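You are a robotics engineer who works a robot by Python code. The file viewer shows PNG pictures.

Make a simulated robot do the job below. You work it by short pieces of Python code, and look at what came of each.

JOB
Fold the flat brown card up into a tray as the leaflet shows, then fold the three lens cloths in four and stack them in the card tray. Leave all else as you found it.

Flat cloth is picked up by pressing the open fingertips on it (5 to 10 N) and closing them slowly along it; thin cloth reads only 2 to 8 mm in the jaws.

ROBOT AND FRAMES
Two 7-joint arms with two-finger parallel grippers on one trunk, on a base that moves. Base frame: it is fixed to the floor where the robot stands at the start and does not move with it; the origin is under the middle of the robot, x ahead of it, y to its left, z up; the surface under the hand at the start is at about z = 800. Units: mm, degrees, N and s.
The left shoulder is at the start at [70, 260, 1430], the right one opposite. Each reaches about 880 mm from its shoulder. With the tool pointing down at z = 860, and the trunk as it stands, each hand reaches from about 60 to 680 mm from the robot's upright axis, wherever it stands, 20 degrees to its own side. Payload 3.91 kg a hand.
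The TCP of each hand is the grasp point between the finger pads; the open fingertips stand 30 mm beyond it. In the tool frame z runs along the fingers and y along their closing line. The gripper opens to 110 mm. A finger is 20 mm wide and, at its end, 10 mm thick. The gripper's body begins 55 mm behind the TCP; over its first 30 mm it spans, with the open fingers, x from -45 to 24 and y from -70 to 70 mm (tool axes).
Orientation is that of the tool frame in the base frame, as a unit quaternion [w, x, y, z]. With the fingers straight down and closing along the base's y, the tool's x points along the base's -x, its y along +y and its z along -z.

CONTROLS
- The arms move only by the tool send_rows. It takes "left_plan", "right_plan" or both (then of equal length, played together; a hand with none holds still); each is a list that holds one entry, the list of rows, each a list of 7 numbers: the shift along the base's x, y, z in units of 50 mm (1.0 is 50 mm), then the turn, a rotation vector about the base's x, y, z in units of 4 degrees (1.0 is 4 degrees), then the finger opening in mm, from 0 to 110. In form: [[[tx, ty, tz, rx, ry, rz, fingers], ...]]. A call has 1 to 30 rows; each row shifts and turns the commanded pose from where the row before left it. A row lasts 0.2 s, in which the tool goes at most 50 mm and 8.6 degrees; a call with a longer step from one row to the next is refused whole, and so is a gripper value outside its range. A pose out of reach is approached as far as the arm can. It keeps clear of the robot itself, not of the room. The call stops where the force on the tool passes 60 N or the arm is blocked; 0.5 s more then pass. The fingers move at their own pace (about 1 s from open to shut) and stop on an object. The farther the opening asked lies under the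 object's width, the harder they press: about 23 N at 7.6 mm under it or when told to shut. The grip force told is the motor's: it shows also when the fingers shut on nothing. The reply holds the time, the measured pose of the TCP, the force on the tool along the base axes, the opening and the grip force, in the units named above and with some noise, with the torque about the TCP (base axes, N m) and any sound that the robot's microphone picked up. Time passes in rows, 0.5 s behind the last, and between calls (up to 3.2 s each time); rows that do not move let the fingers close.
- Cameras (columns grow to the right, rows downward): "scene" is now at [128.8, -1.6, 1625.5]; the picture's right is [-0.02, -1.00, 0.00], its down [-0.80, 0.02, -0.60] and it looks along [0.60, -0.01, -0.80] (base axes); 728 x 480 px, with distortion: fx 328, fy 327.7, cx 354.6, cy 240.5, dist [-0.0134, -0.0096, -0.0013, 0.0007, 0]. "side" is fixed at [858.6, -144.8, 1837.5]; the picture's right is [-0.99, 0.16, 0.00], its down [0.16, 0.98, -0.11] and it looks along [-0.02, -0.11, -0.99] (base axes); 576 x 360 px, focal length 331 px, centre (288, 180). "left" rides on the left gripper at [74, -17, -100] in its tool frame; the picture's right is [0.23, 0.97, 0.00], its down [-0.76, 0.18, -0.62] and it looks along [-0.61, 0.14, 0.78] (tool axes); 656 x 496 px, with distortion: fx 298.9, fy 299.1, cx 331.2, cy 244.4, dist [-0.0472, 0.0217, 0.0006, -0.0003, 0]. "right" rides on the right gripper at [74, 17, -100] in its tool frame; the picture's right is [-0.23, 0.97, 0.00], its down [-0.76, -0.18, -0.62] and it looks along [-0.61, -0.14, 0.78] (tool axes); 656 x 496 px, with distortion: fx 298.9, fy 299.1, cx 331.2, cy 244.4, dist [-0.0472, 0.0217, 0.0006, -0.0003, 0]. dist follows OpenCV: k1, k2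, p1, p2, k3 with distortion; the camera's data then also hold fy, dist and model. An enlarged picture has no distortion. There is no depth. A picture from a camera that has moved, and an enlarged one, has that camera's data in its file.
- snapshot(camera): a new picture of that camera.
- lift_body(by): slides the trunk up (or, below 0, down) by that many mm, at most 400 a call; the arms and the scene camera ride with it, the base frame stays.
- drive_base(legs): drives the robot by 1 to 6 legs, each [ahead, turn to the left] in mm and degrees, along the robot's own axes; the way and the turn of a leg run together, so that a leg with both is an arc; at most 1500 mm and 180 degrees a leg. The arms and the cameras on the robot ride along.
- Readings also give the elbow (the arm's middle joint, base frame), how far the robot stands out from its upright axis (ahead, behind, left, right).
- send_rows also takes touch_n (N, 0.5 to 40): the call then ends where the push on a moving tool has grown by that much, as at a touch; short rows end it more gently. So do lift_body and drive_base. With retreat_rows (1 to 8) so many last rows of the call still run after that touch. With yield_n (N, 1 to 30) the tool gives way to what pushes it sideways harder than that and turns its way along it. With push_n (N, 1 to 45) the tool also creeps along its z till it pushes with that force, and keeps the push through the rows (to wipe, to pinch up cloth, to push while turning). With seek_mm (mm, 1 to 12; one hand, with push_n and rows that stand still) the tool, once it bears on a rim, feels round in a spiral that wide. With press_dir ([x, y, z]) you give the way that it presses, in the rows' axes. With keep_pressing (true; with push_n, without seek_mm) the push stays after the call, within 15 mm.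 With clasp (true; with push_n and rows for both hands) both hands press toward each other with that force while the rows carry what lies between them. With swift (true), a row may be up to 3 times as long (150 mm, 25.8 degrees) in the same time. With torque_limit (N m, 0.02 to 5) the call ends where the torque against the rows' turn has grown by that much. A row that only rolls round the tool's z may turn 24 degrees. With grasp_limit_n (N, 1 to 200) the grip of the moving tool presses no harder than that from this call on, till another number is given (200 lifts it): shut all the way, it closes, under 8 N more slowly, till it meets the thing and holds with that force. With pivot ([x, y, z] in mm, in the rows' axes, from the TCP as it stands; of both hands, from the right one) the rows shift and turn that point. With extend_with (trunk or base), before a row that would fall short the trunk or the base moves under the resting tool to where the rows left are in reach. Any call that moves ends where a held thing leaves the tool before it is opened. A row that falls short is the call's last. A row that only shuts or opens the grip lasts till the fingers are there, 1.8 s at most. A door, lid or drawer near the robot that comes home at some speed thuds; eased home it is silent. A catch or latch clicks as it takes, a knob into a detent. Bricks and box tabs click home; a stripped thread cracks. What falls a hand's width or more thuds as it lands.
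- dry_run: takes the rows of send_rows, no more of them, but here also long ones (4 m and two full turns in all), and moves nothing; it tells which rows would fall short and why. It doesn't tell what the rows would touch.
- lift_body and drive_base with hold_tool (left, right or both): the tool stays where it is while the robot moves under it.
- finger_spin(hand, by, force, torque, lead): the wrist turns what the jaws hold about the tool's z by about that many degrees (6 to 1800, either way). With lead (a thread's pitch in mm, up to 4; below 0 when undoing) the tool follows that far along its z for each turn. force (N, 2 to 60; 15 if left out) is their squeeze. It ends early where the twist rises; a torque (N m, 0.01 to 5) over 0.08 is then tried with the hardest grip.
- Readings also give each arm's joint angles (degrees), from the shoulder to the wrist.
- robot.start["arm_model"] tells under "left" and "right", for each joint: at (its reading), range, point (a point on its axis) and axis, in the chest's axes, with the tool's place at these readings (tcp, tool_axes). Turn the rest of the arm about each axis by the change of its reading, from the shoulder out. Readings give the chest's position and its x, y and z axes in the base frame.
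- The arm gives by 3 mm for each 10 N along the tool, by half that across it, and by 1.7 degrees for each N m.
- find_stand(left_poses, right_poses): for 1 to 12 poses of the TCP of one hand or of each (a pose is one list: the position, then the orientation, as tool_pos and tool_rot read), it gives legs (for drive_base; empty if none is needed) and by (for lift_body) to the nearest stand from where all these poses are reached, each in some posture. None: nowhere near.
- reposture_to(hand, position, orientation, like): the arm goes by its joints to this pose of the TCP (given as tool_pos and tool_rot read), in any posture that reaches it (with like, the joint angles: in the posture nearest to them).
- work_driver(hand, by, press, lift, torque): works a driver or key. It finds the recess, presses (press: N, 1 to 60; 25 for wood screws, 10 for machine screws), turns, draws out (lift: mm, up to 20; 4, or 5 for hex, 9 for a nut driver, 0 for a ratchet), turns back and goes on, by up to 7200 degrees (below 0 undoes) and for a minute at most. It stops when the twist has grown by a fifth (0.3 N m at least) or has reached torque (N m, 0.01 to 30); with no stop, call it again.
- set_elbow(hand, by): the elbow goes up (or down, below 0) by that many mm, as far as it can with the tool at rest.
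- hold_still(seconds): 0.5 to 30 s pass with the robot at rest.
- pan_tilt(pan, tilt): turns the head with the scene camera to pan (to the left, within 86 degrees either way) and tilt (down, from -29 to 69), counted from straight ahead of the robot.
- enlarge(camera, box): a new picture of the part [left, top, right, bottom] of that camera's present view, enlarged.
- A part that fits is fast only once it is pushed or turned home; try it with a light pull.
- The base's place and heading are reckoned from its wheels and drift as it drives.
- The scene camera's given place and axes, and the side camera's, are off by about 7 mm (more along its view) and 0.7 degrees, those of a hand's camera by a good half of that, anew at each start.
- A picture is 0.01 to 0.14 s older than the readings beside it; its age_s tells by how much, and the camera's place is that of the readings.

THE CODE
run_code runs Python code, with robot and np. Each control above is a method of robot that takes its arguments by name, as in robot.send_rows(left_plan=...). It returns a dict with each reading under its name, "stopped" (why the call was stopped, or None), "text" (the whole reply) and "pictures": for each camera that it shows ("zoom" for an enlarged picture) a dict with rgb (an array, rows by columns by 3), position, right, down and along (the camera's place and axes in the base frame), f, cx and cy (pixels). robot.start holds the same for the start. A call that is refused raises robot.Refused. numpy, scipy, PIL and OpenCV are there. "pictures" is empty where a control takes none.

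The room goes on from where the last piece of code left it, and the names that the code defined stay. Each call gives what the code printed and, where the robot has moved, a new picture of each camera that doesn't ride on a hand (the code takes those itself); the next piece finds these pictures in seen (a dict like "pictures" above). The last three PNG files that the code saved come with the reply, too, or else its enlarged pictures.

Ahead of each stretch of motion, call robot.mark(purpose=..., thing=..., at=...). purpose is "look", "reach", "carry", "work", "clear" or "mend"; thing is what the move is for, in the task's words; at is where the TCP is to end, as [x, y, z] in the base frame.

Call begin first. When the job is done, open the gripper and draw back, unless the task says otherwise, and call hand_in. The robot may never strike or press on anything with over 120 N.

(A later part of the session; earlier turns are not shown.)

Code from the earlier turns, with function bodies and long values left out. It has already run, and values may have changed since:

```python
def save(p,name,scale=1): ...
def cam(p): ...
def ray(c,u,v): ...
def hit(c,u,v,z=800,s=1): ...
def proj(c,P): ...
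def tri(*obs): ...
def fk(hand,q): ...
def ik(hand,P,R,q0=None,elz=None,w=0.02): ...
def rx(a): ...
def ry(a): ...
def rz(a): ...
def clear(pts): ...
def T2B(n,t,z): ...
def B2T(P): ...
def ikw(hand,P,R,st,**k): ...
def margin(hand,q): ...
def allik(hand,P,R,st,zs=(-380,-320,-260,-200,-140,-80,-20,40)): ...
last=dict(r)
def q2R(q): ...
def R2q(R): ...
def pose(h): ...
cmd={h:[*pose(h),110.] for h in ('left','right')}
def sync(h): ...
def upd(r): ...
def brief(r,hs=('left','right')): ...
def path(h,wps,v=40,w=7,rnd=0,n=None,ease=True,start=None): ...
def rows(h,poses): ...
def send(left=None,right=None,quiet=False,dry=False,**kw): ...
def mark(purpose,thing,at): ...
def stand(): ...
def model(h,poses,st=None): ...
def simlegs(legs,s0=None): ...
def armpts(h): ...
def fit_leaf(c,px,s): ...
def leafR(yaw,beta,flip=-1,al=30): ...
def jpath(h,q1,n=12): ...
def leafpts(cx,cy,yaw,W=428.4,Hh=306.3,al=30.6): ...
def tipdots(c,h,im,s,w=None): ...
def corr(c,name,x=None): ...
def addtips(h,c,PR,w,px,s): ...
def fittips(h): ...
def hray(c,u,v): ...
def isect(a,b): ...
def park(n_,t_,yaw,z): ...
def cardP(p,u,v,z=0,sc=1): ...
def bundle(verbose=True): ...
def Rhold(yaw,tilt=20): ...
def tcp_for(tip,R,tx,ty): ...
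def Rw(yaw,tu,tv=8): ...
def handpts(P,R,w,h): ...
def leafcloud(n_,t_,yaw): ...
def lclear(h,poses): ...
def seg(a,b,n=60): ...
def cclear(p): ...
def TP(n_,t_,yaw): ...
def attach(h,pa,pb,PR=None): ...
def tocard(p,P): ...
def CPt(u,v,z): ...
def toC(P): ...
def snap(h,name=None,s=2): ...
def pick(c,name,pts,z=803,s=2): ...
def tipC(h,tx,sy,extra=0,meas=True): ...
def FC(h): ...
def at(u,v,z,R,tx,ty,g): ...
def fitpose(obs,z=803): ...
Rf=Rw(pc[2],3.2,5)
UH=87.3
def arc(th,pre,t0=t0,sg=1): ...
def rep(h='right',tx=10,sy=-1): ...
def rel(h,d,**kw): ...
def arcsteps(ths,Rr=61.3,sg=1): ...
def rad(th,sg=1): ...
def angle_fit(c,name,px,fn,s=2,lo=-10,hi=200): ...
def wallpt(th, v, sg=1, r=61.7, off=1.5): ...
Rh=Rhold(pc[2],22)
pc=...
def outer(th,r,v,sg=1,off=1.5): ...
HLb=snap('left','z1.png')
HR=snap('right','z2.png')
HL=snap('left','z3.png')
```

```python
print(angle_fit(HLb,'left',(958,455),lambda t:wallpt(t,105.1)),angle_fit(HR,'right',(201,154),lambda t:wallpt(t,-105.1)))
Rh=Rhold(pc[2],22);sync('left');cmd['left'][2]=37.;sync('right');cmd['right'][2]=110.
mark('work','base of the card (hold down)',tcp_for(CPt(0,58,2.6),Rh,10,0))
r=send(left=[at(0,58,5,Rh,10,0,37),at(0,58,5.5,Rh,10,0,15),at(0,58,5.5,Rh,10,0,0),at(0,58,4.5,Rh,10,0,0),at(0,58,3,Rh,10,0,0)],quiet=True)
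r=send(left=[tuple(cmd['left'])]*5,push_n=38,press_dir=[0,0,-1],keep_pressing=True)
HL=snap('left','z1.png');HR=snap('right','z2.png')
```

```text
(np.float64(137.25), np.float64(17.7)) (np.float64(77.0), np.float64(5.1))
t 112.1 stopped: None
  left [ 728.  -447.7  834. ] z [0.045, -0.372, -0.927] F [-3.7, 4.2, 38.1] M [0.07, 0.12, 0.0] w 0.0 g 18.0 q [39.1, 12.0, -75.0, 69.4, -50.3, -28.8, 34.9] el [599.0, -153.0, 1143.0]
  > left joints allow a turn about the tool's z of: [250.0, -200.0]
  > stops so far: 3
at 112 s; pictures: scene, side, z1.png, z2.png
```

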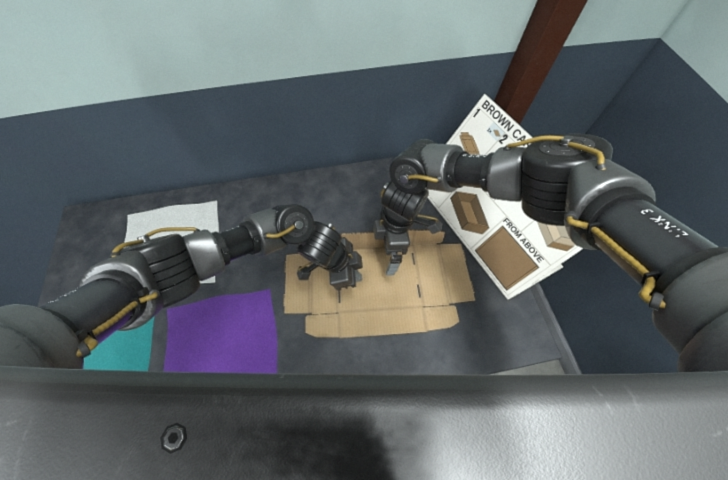

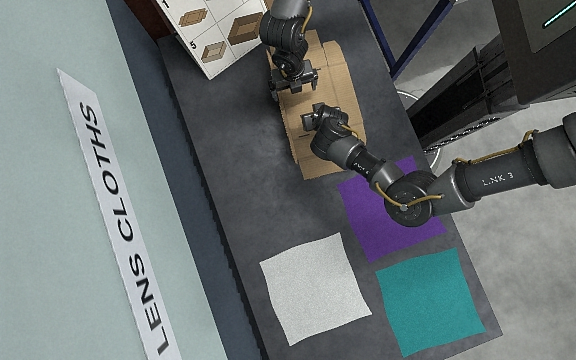

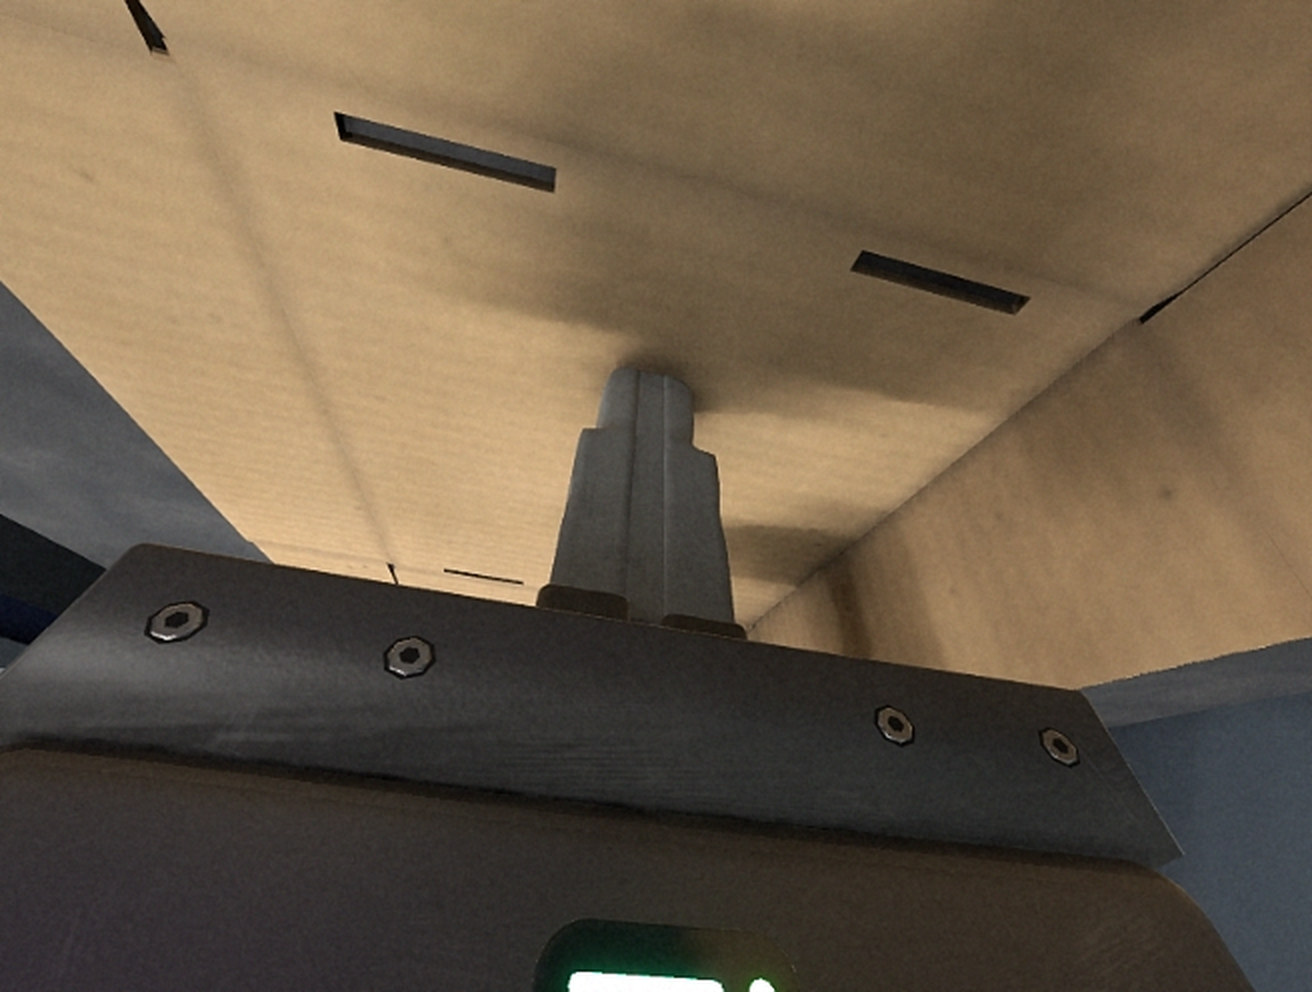

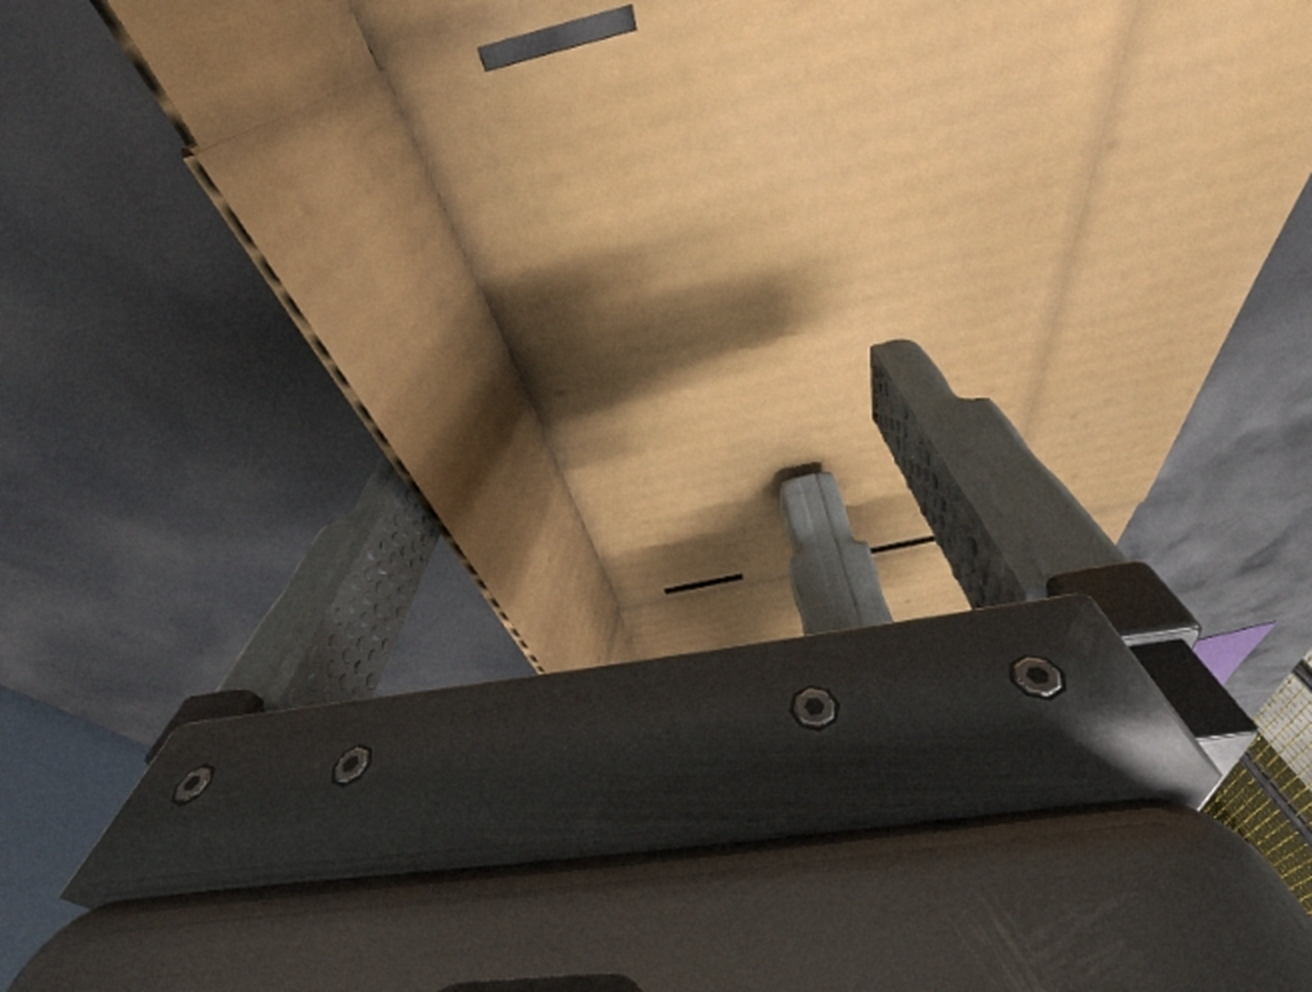

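```python
sync('right');cmd['right'][2]=110.
TM=162
mark('work','far long wall of the card (crease it so that it stays upright)',at(*outer(TM,48,-36),Rf,10,-55,110)[0])
r=send(right=path('right',[at(*outer(th,r_,-36),Rf,10,-55,110) for th,r_ in ((90,46),(105,48),(120,48),(135,48),(150,48),(TM,48))],v=10)+[at(*outer(TM,48,-36),Rf,10,-55,110)]*3,quiet=True);rep()
HLb=snap('left','z1.png')
r=send(right=path('right',[at(*outer(th,r_,-36),Rf,10,-55,110) for th,r_ in ((140,49),(120,49),(100,49))]+[at(102,-36,50,Rf,10,-55,110)],v=14),quiet=True);rep()
HR=snap('right','z2.png');HL=snap('left','z3.png')
```

```text
stop None | tip [ 48.6 -36.5  28.6] F [ 5.5 -2.5 18.4] M [-0.09, -1.26, -0.1] other [-2.2  4.3 37.6]
stop None | tip [101.6 -35.9  50.8] F [-0.3 -0.1  0. ] M [0.01, -0.05, -0.01] other [-3.3  4.5 37.5]
at 118 s; pictures: scene, side, z1.png, z2.png, z3.png
```

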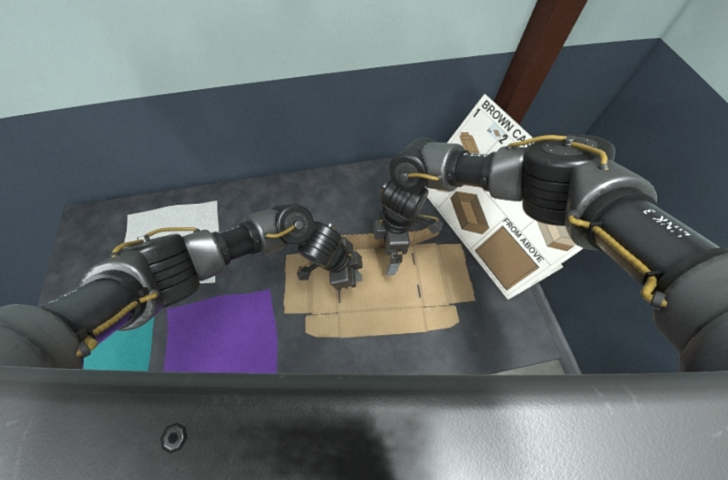

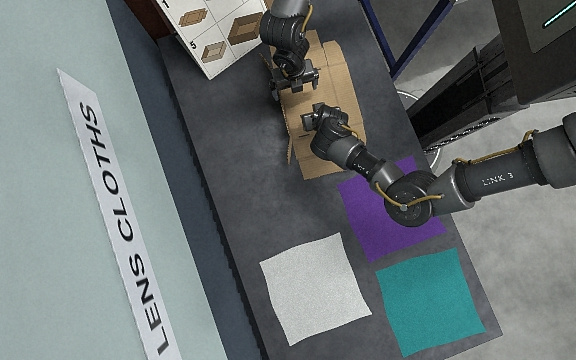

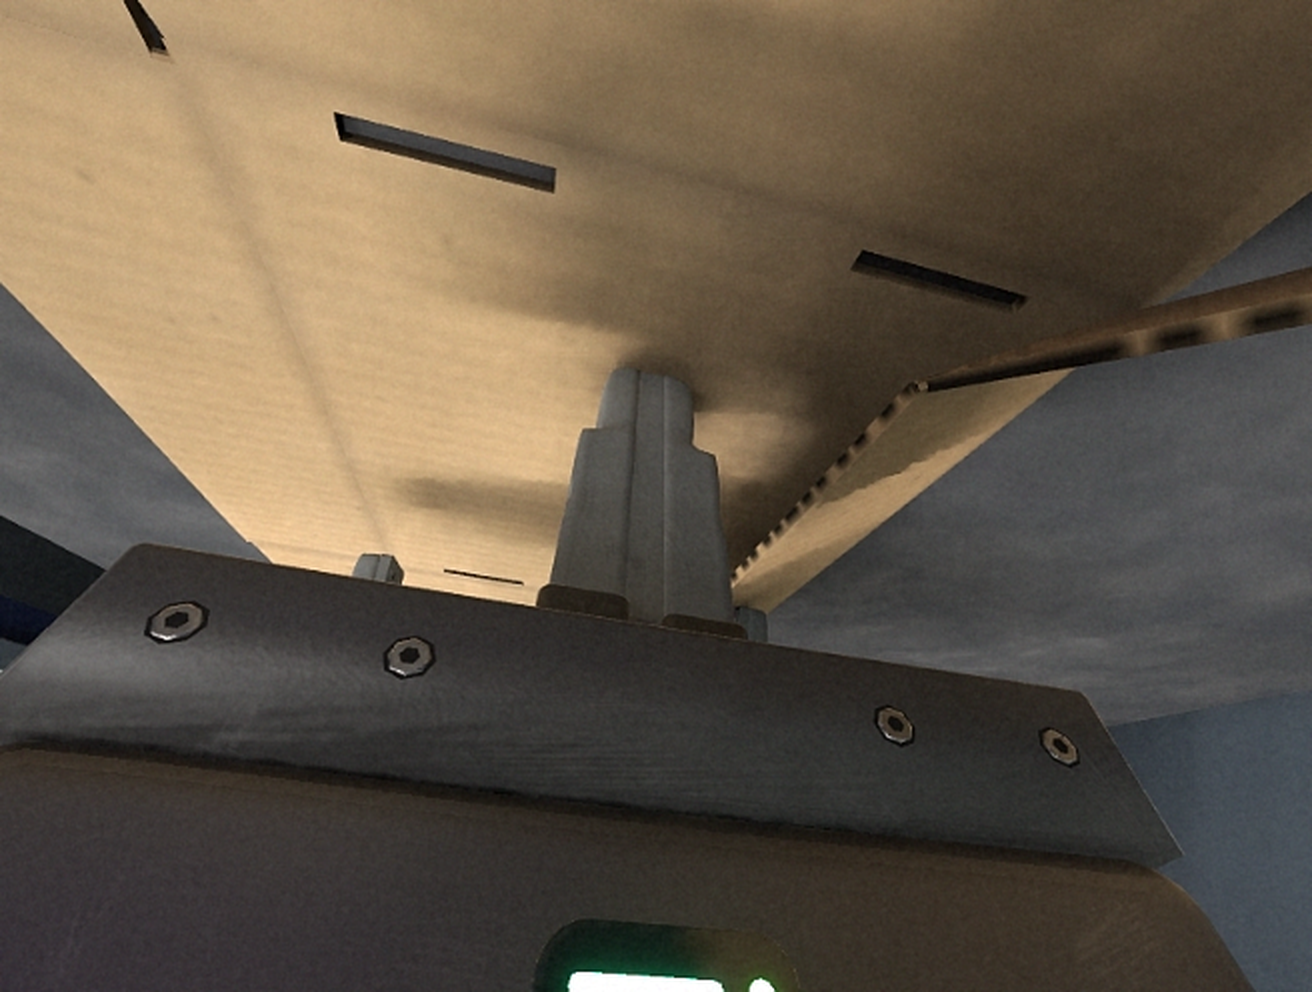

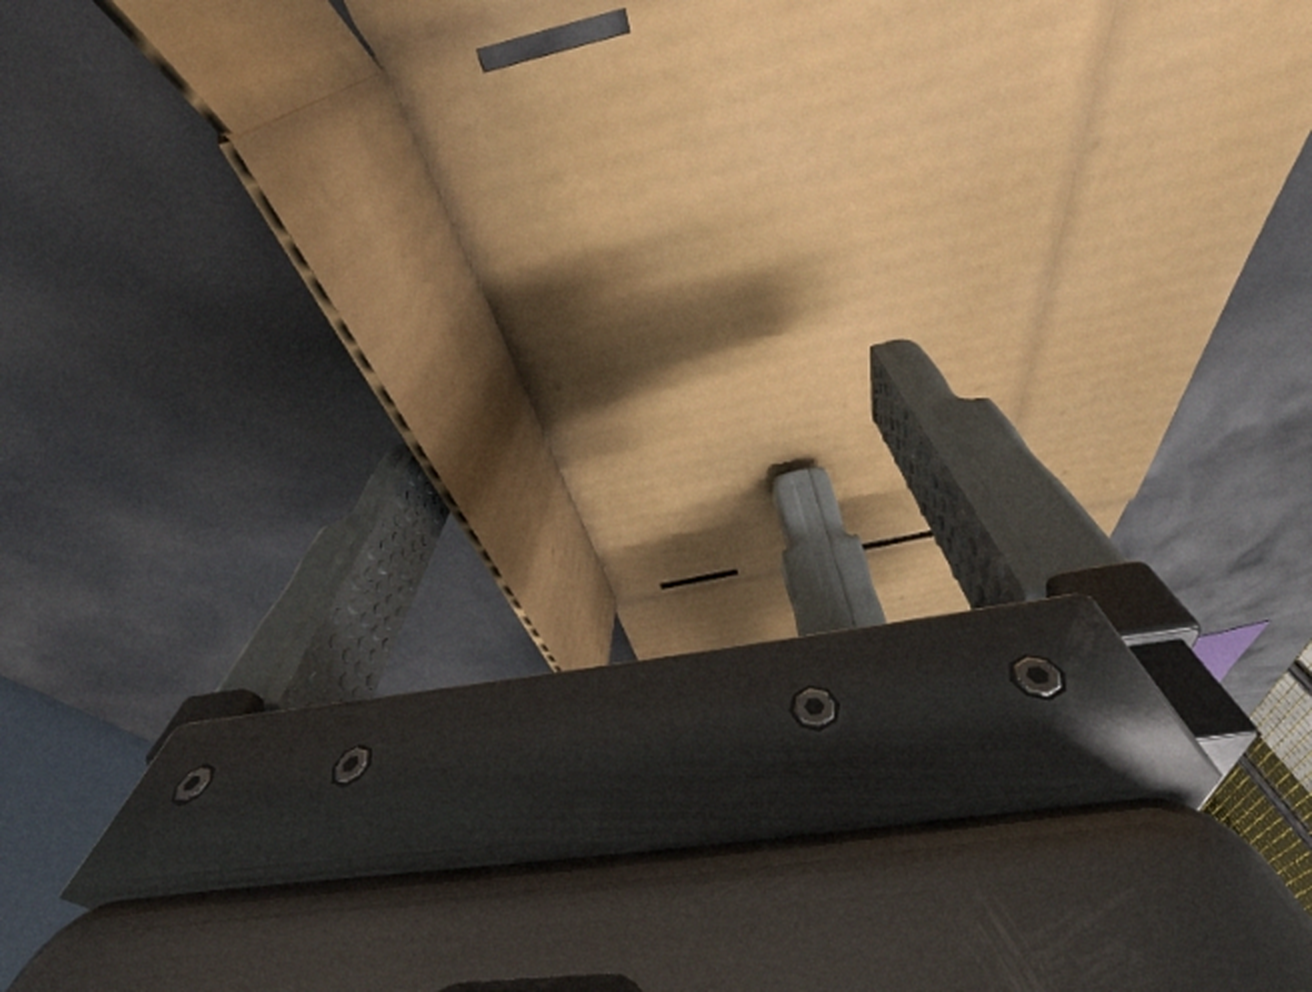

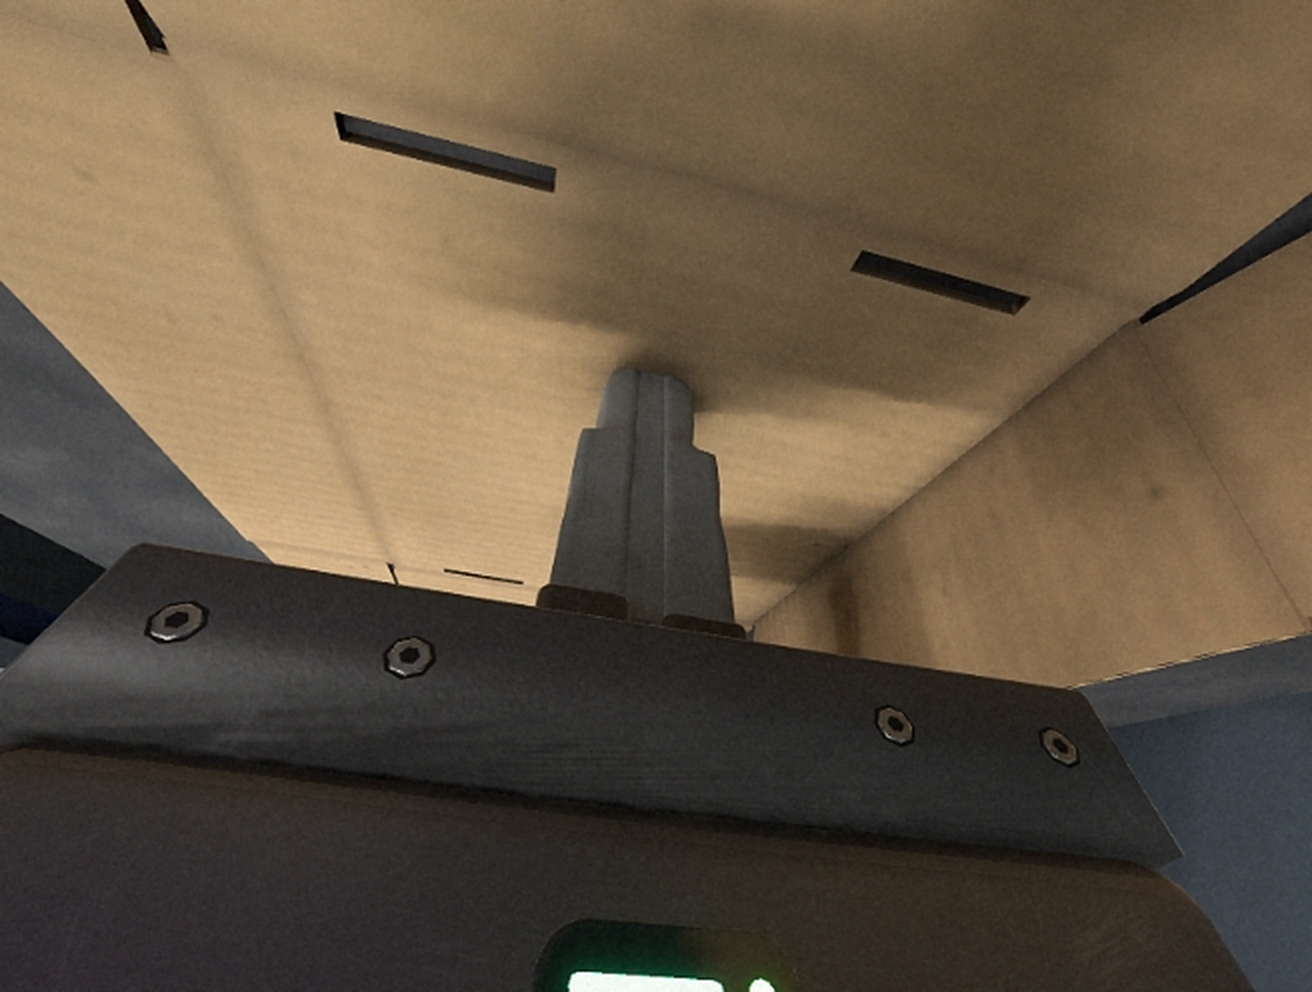

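```python
pc=fitpose([(HR,'right',2,{(63.2,-103.4):(477,48),(63.2,-98.8):(484,72),(27.7,-103.4):(625,8),(27.7,-98.8):(629,32)}),(HL,'left',2,{(-63.2,103.4):(334,112),(-63.2,98.8):(340,140),(-27.7,103.4):(556,168),(-27.7,98.8):(554,192),(27.7,103.4):(862,250),(27.7,98.8):(850,269),(63.2,103.4):(1030,297),(63.2,98.8):(1017,314)})])
eu=rz(pc[2])@[1,0,0];ev=rz(pc[2])@[0,1,0]
print(angle_fit(HLb,'left',(908,383),lambda t:wallpt(t,105.1)),angle_fit(HR,'right',(231,139),lambda t:wallpt(t,-105.1)))
print('near edge',pick(HR,'right',[(1300,155),(1135,498)]),pick(HL,'left',[(0,282),(245,541)]))
Rn=Rw(pc[2],-3.2,5);Rh=Rhold(pc[2],22);sync('right');cmd['right'][2]=110.;sync('left');cmd['left'][2]=0.
pr=path('right',[at(102,-36,78,Rf,10,-55,110),at(-100,-33,72,Rn,10,55,110),at(-154,-32,25,Rn,10,55,110),at(-154,-32,4,Rn,10,55,110)],v=25,rnd=12)
pl=[at(0,58,5,Rh,10,0,0),at(0,58,5.5,Rh,10,0,18),at(0,58,5.5,Rh,10,0,36)]+[at(0,58,5.5,Rh,10,0,36)]*2+[at(0,58,3,Rh,10,0,36)]
d=send(left=pl,right=pr,dry=True)
if 'every row' in d['text']:
    mark('reach','near long wall of the card',pr[-1][0])
    send(left=pl,right=pr)
    r=send(left=[tuple(cmd['left'])]*5,push_n=42,press_dir=[0,0,-1],keep_pressing=True,quiet=True)
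    HR=snap('right','z2.png');HL=snap('left','z3.png');rep(sy=1)
```

```text
pose [735.65, -508.07, 5.67] res [0.0, 0.6, -0.2, 0.4, -0.3, 0.2, -0.5, 0.3, -0.5, -0.5, -0.4, -0.5, 0.0, -0.3, 0.0, -0.5, 0.4, 0.1, 0.5, -0.1, 0.8, 0.3, 0.1, -0.0]
(np.float64(149.5), np.float64(16.4)) (np.float64(82.5), np.float64(2.7))
near edge [array([-149.2,  -32.3,    3. ]), array([-148.1,  104.6,    3. ])] [array([-147.3,   43.9,    3. ]), array([-148.8, -102.7,    3. ])]
every row is in reach
t 118.8 stopped: stopped in row 3 (left hand): the force on the tool passed its limit at 75 N (the readings are from after the stop); the commanded pose is now the measured one
  left [ 730.9 -448.4  834.6] z [0.031, -0.37, -0.929] F [-0.6, -0.2, 1.6] M [-0.05, -0.02, -0.01] w 35.7 g 0.1 q [39.5, 11.9, -74.6, 69.4, -51.5, -28.6, 35.7] el [601.0, -154.0, 1143.0]
  right [ 789.2 -532.4  896.7] z [-0.051, 0.078, -0.996] F [-0.5, -1.1, 9.2] M [-0.02, -0.51, -0.06] w 109.4 g 0.1 q [64.6, 7.8, -101.9, 66.7, -63.5, -12.3, 52.0] el [706.0, -742.0, 1260.0]
  > left joints allow a turn about the tool's z of: [250.0, -200.0]
  > right joints allow a turn about the tool's z of: [140.0, -250.0]
  > stops so far: 4, the hardest at 75 N
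  > stopped in row 3 (left hand): the force on the tool passed its limit at 75 N (the readings are from after the stop); the commanded pose is now the measured one
stop None | tip [-10.1 -37.7  68.1] F [ 0.4 -1.9  5.4] M [0.02, -0.36, -0.09] other [-12.6   6.6  40.3]
at 121 s; hardest force stop 75 N; pictures: scene, side, z2.png, z3.png
```

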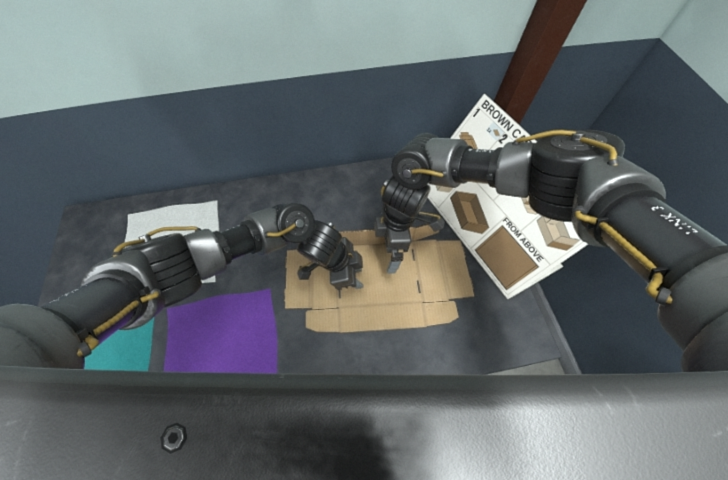

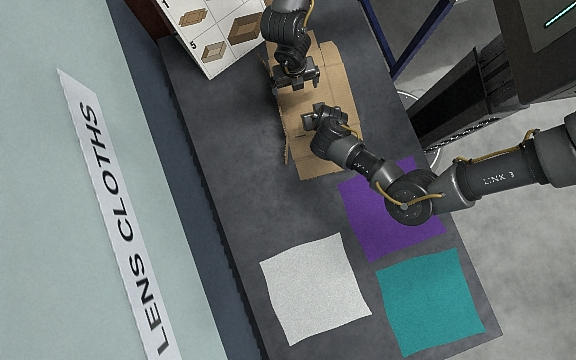

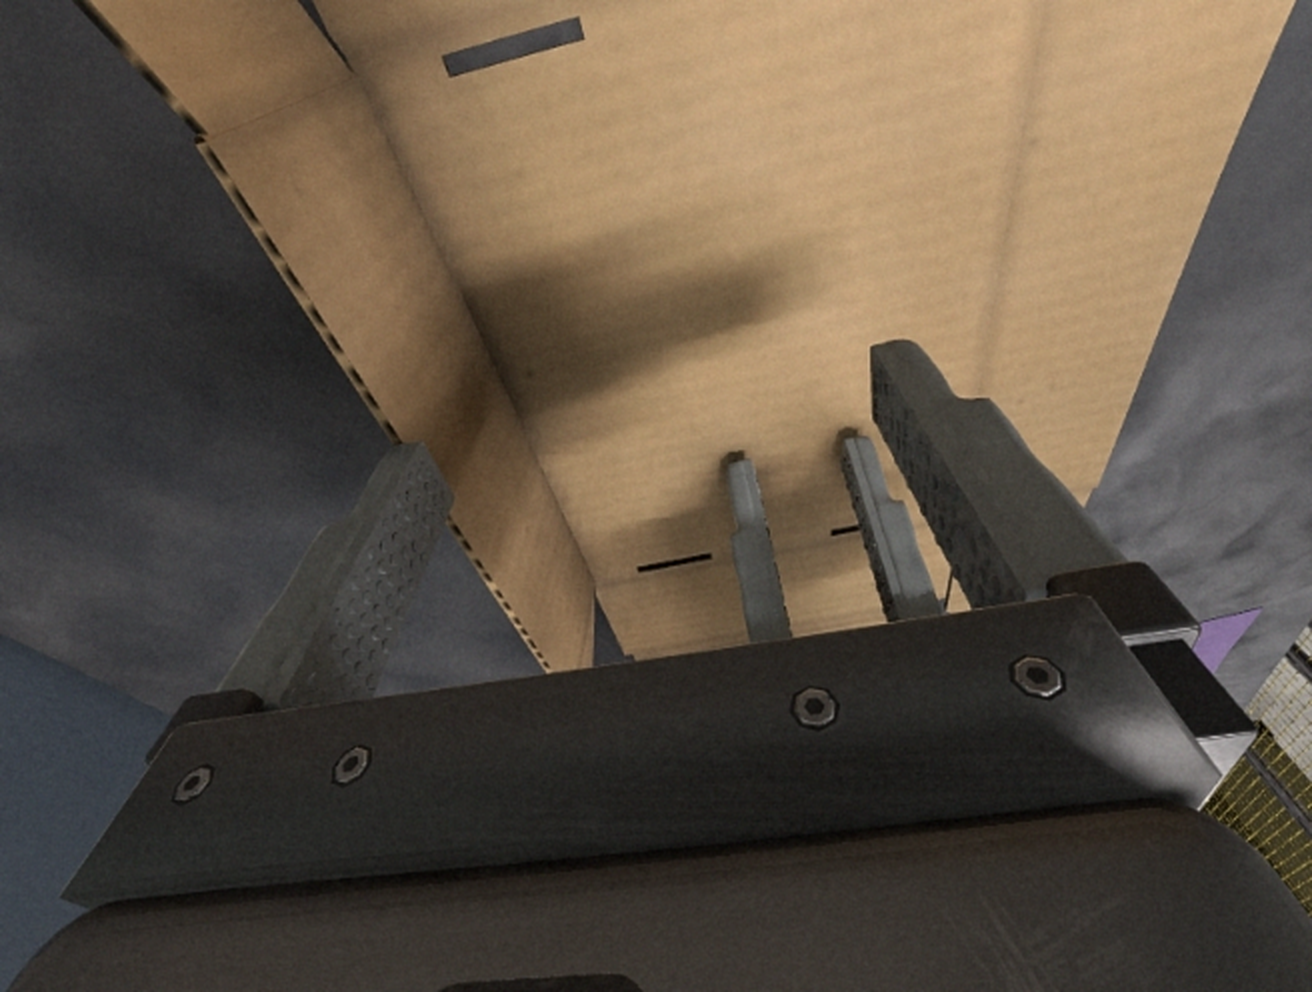

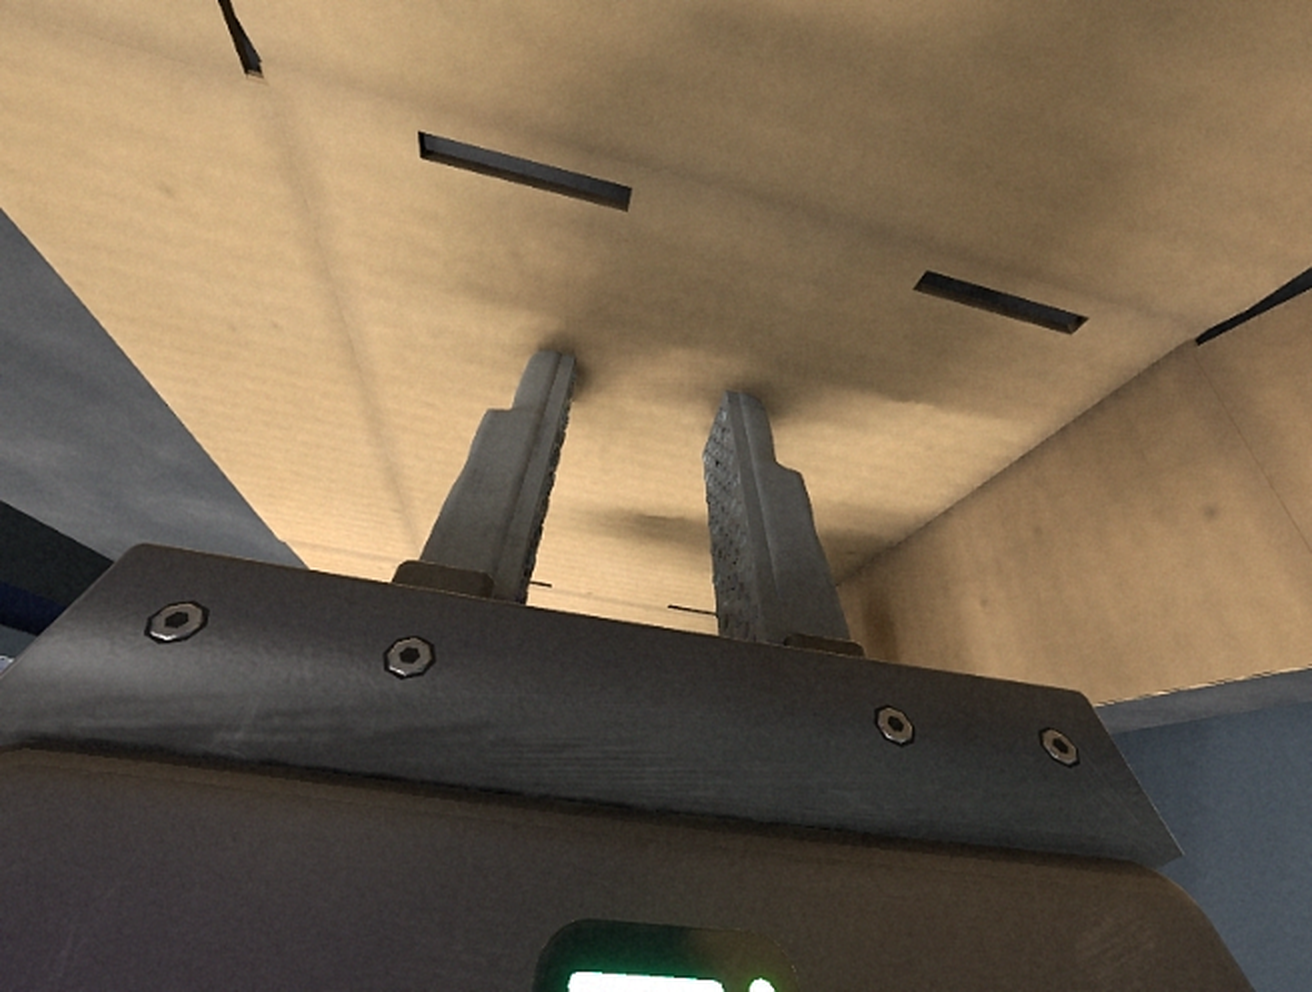

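```python
pc=fitpose([(HR,'right',2,{(63.2,-103.4):(442,57),(63.2,-98.8):(450,77),(27.7,-103.4):(578,17),(27.7,-98.8):(584,39)}),(HL,'left',2,{(-63.2,103.4):(418,131),(-63.2,98.8):(421,158),(-27.7,103.4):(633,187),(-27.7,98.8):(628,211),(27.7,103.4):(927,271),(27.7,98.8):(913,290),(63.2,103.4):(1089,318),(63.2,98.8):(1073,334)})])
eu=rz(pc[2])@[1,0,0];ev=rz(pc[2])@[0,1,0]
print(angle_fit(HR,'right',(207,139),lambda t:wallpt(t,-105.1)),'holder',tipC('left',10,1,10),tipC('left',10,-1,10))
print('near edge',pick(HR,'right',[(1215,175),(1092,487)]),pick(HL,'left',[(0,210),(280,541)]))
Rn=Rw(pc[2],-3.2,5);sync('right');cmd['right'][2]=110.
t=tipC('right',10,1)
pr=path('right',[at(t[0],t[1],t[2]+14,Rf,10,55,110),at(-100,-33,72,Rn,10,55,110),at(-154,-32,25,Rn,10,55,110),at(-154,-32,4,Rn,10,55,110)],v=22,rnd=8)
mark('reach','near long wall of the card',pr[-1][0])
send(right=pr,quiet=True);rep(sy=1)
HR=snap('right','z2.png')
```

```text
pose [746.62, -508.31, 5.52] res [-0.2, 0.1, -0.1, 0.4, -0.4, 0.1, -0.3, 0.3, -0.4, -0.6, -0.3, -0.5, 0.0, -0.5, 0.0, -0.4, 0.4, 0.2, 0.3, 0.3, 0.7, 0.4, 0.2, 0.2]
(np.float64(83.0), np.float64(1.7)) holder [12.9 59.   2.3] [-41.9  58.8   2.6]
near edge [array([-147.1,  -26.9,    3. ]), array([-145.3,  104.3,    3. ])] [array([-147.4,   64.6,    3. ]), array([-147.9, -102.2,    3. ])]
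stop None | tip [-152.6  -32.6    2.8] F [ 0.  -0.6  0. ] M [0.07, 0.0, 0.0] other [-13.1   6.8  42.2]
at 124 s; pictures: scene, side, z2.png
```

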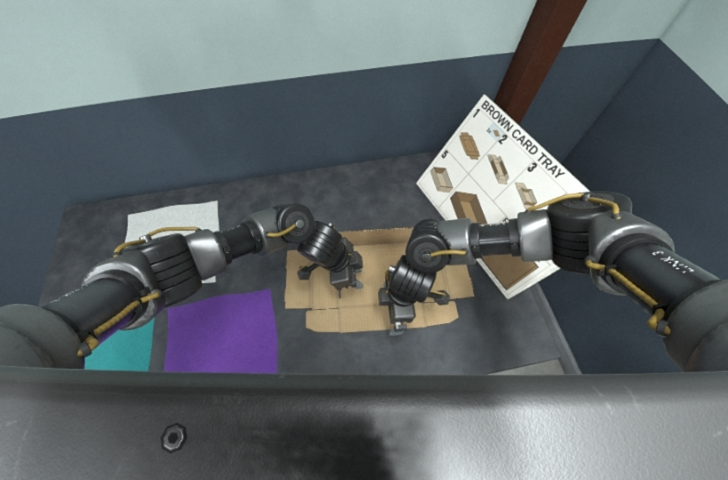

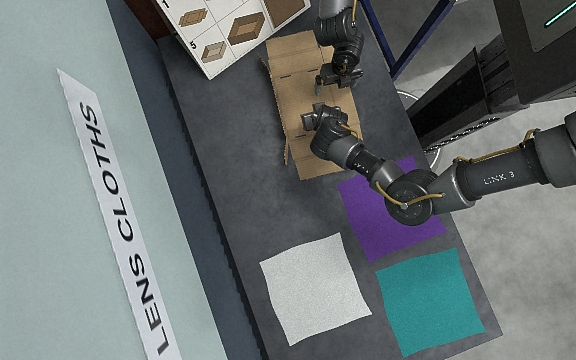

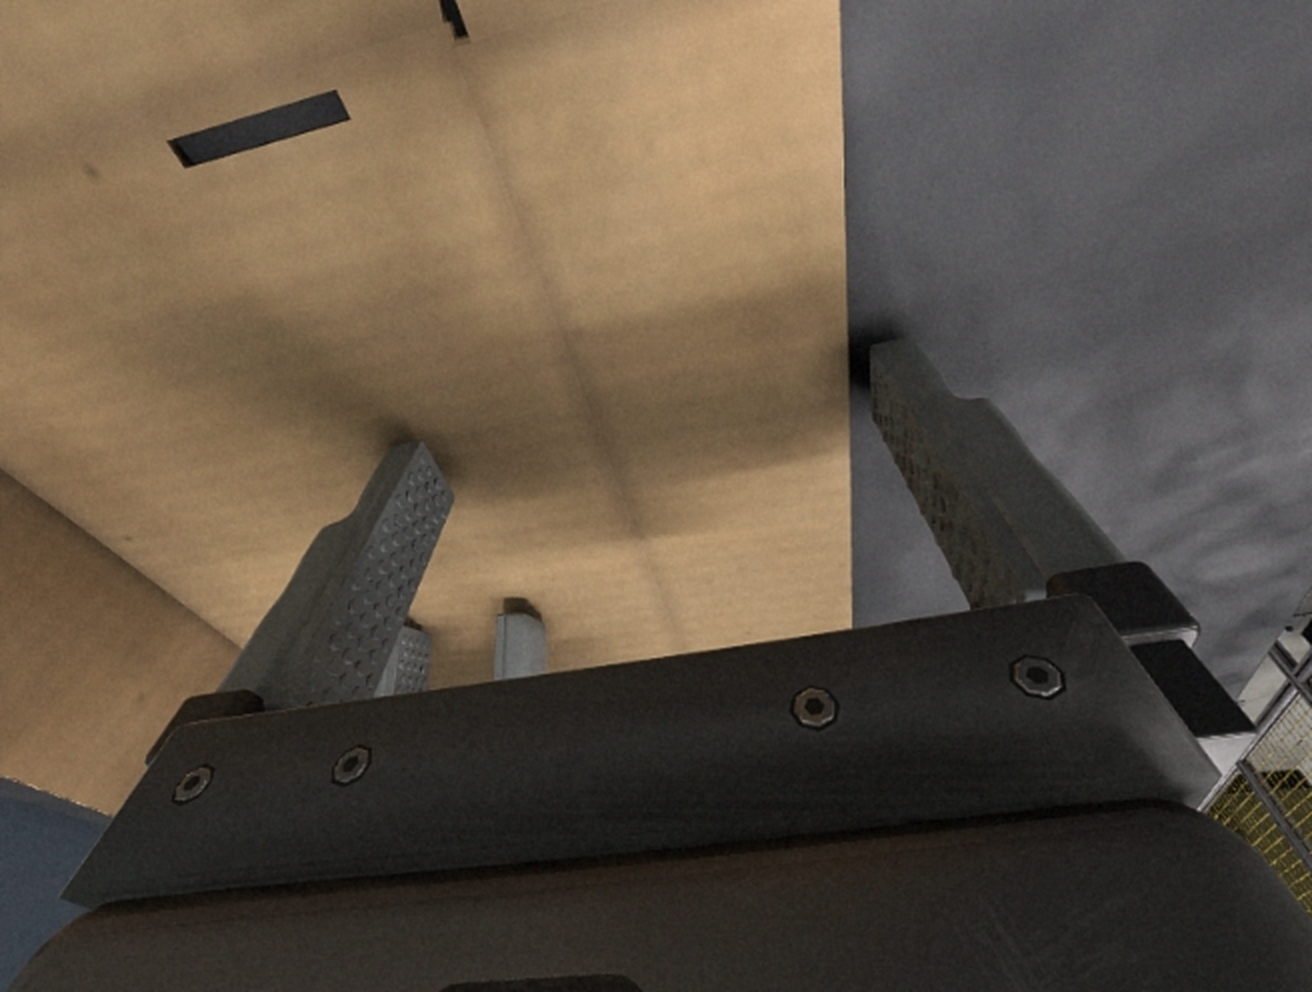

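```python
print('near edge',pick(HR,'right',[(841,0),(852,625)]))
Rh=Rhold(pc[2],22);sync('left');cmd['left'][2]=36.
mark('work','base of the card (hold down)',at(5,58,2.6,Rh,10,0,36)[0])
r=send(left=[at(-14,58,6,Rh,10,0,36),at(-13,58,8,Rh,10,0,36),at(-3,58,8,Rh,10,0,36),at(5,58,6,Rh,10,0,36),at(5,58,3,Rh,10,0,36)],quiet=True);print(tipC('left',10,1,-18),FC('left'))
r=send(left=[tuple(cmd['left'])]*5,push_n=42,press_dir=[0,0,-1],keep_pressing=True,quiet=True);print(tipC('left',10,1,-18),FC('left'))
HR=snap('right','z2.png')
sync('right');cmd['right'][2]=110.;rep(sy=1)
```

```text
near edge [array([-149.2,  -96.1,    3. ]), array([-148.4,   81.1,    3. ])]
[-5.  57.1  2.8] [-0.8  0.2  4.4]
[-4.9 57.   2.4] [-4.4  6.5 42.1]
stop None | tip [-151.9  -32.2    3.2] F [-0.2 -0.3  0.2] M [0.04, -0.03, 0.0] other [-4.4  6.5 42.1]
at 126 s; hardest force stop 78 N; pictures: scene, side, z2.png
```

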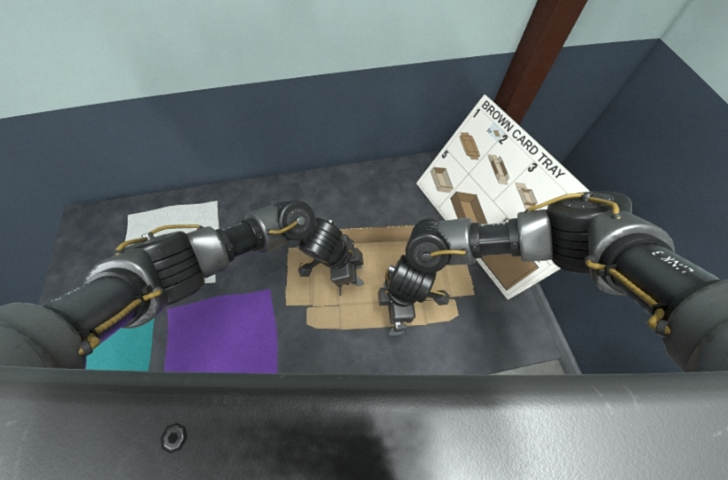

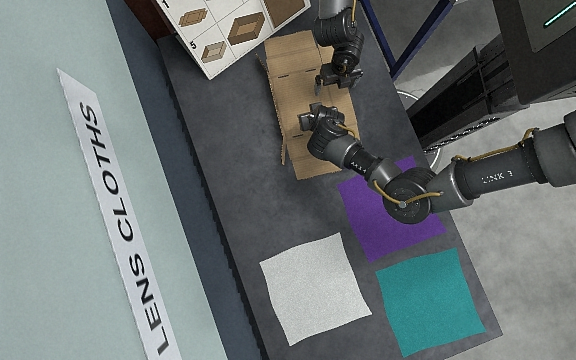

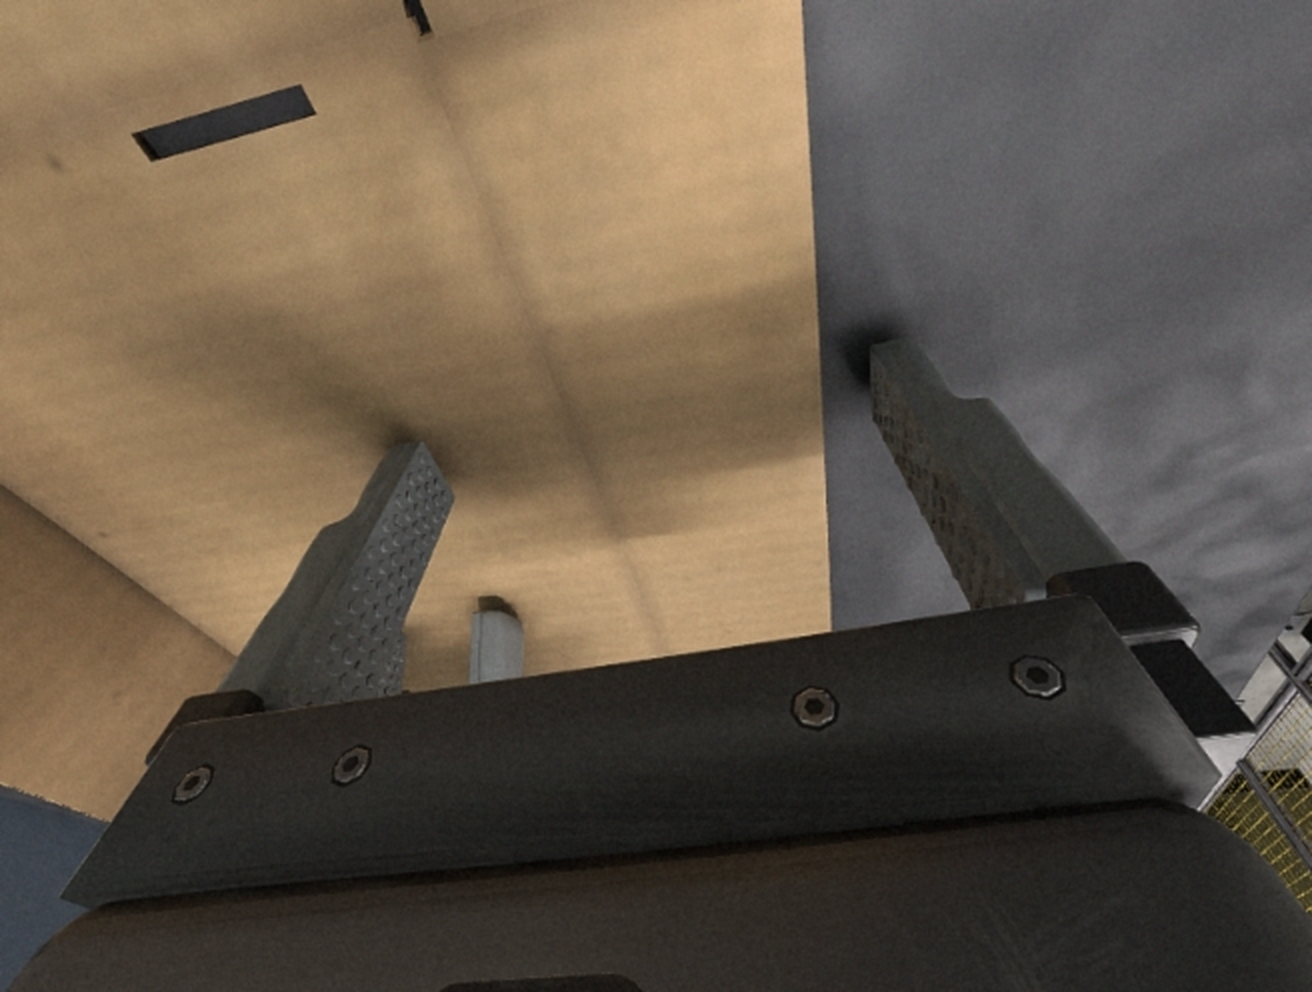

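```python
def release(h,up=4):
    g=cmd[h][2];sync(h);F=max(0,last[h+'_wrist_force'][2]);d=0.37*F+up;P,R,_=cmd[h]
    send(**{h:[(P+[0,0,d*k],R,g) for k in (.35,.75,1)]},quiet=True)
    print('released',h,FC(h),'rose',round(pose(h)[0][2]-P[2],1),'for',round(d,1));assert abs(last[h+'_wrist_force'][2])<2.5;sync(h)
def press(h,N,n=5):
    r=send(**{h:[tuple(cmd[h])]*n},push_n=N,press_dir=[0,0,-1],keep_pressing=True,quiet=True);print('pressing',h,r['stopped'],FC(h));return r
e1,e2=[hit(corr(HR,'right'),*p,803,2) for p in [(802,0),(832,630)]]
pc=fitpose([(HR,'right',2,{(-27.7,-103.4):(132,133),(-27.7,-98.8):(152,161),(-63.2,-103.4):(302,85),(-63.2,-98.8):(317,113)})])
pc[2]=np.degrees(np.arctan2(-(e2-e1)[0],(e2-e1)[1]));print(pc[2]);sl_=hit(corr(HR,'right'),226,123,803,2);pc[:2]=(sl_-rz(pc[2])@[-45.45,-101.1,0])[:2];print(pc,toC(e1),toC(e2),cclear(pc))
eu=rz(pc[2])@[1,0,0];ev=rz(pc[2])@[0,1,0]
Rh=Rhold(pc[2],22);Rn=Rw(pc[2],-3.2,5)
mark('mend','base of the card (hold down)',at(5,58,2.6,Rh,10,0,36)[0])
release('left')
send(left=path('left',[at(5,58,7,Rh,10,0,36),at(5,58,3.2,Rh,10,0,36)],v=8),quiet=True)
press('left',42);print(tipC('left',10,1,-18))
HR=snap('right','z2.png');sync('right');rep(sy=1)
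```

```text
pose [753.55, -510.17, 4.7] res [0.1, 0.0, -0.0, -0.0, -0.0, -0.1, -0.0, 0.1]
4.875433910024327
[ 752.7 -510.2    4.9] [-147.6  -96.     3. ] [-147.6   84.8    3. ] [33, 2]
released left [-0.2 -0.1  0. ] rose 1.8 for 19.6
pressing left None [-4.7  7.  43.4]
[ 5.6 57.6  2.4]
stop None | tip [-158.1  -31.2    3.7] F [-0.  -0.4  0.1] M [0.05, 0.0, 0.01] other [-4.7  7.  43.4]
at 131 s; pictures: scene, side, z2.png
```

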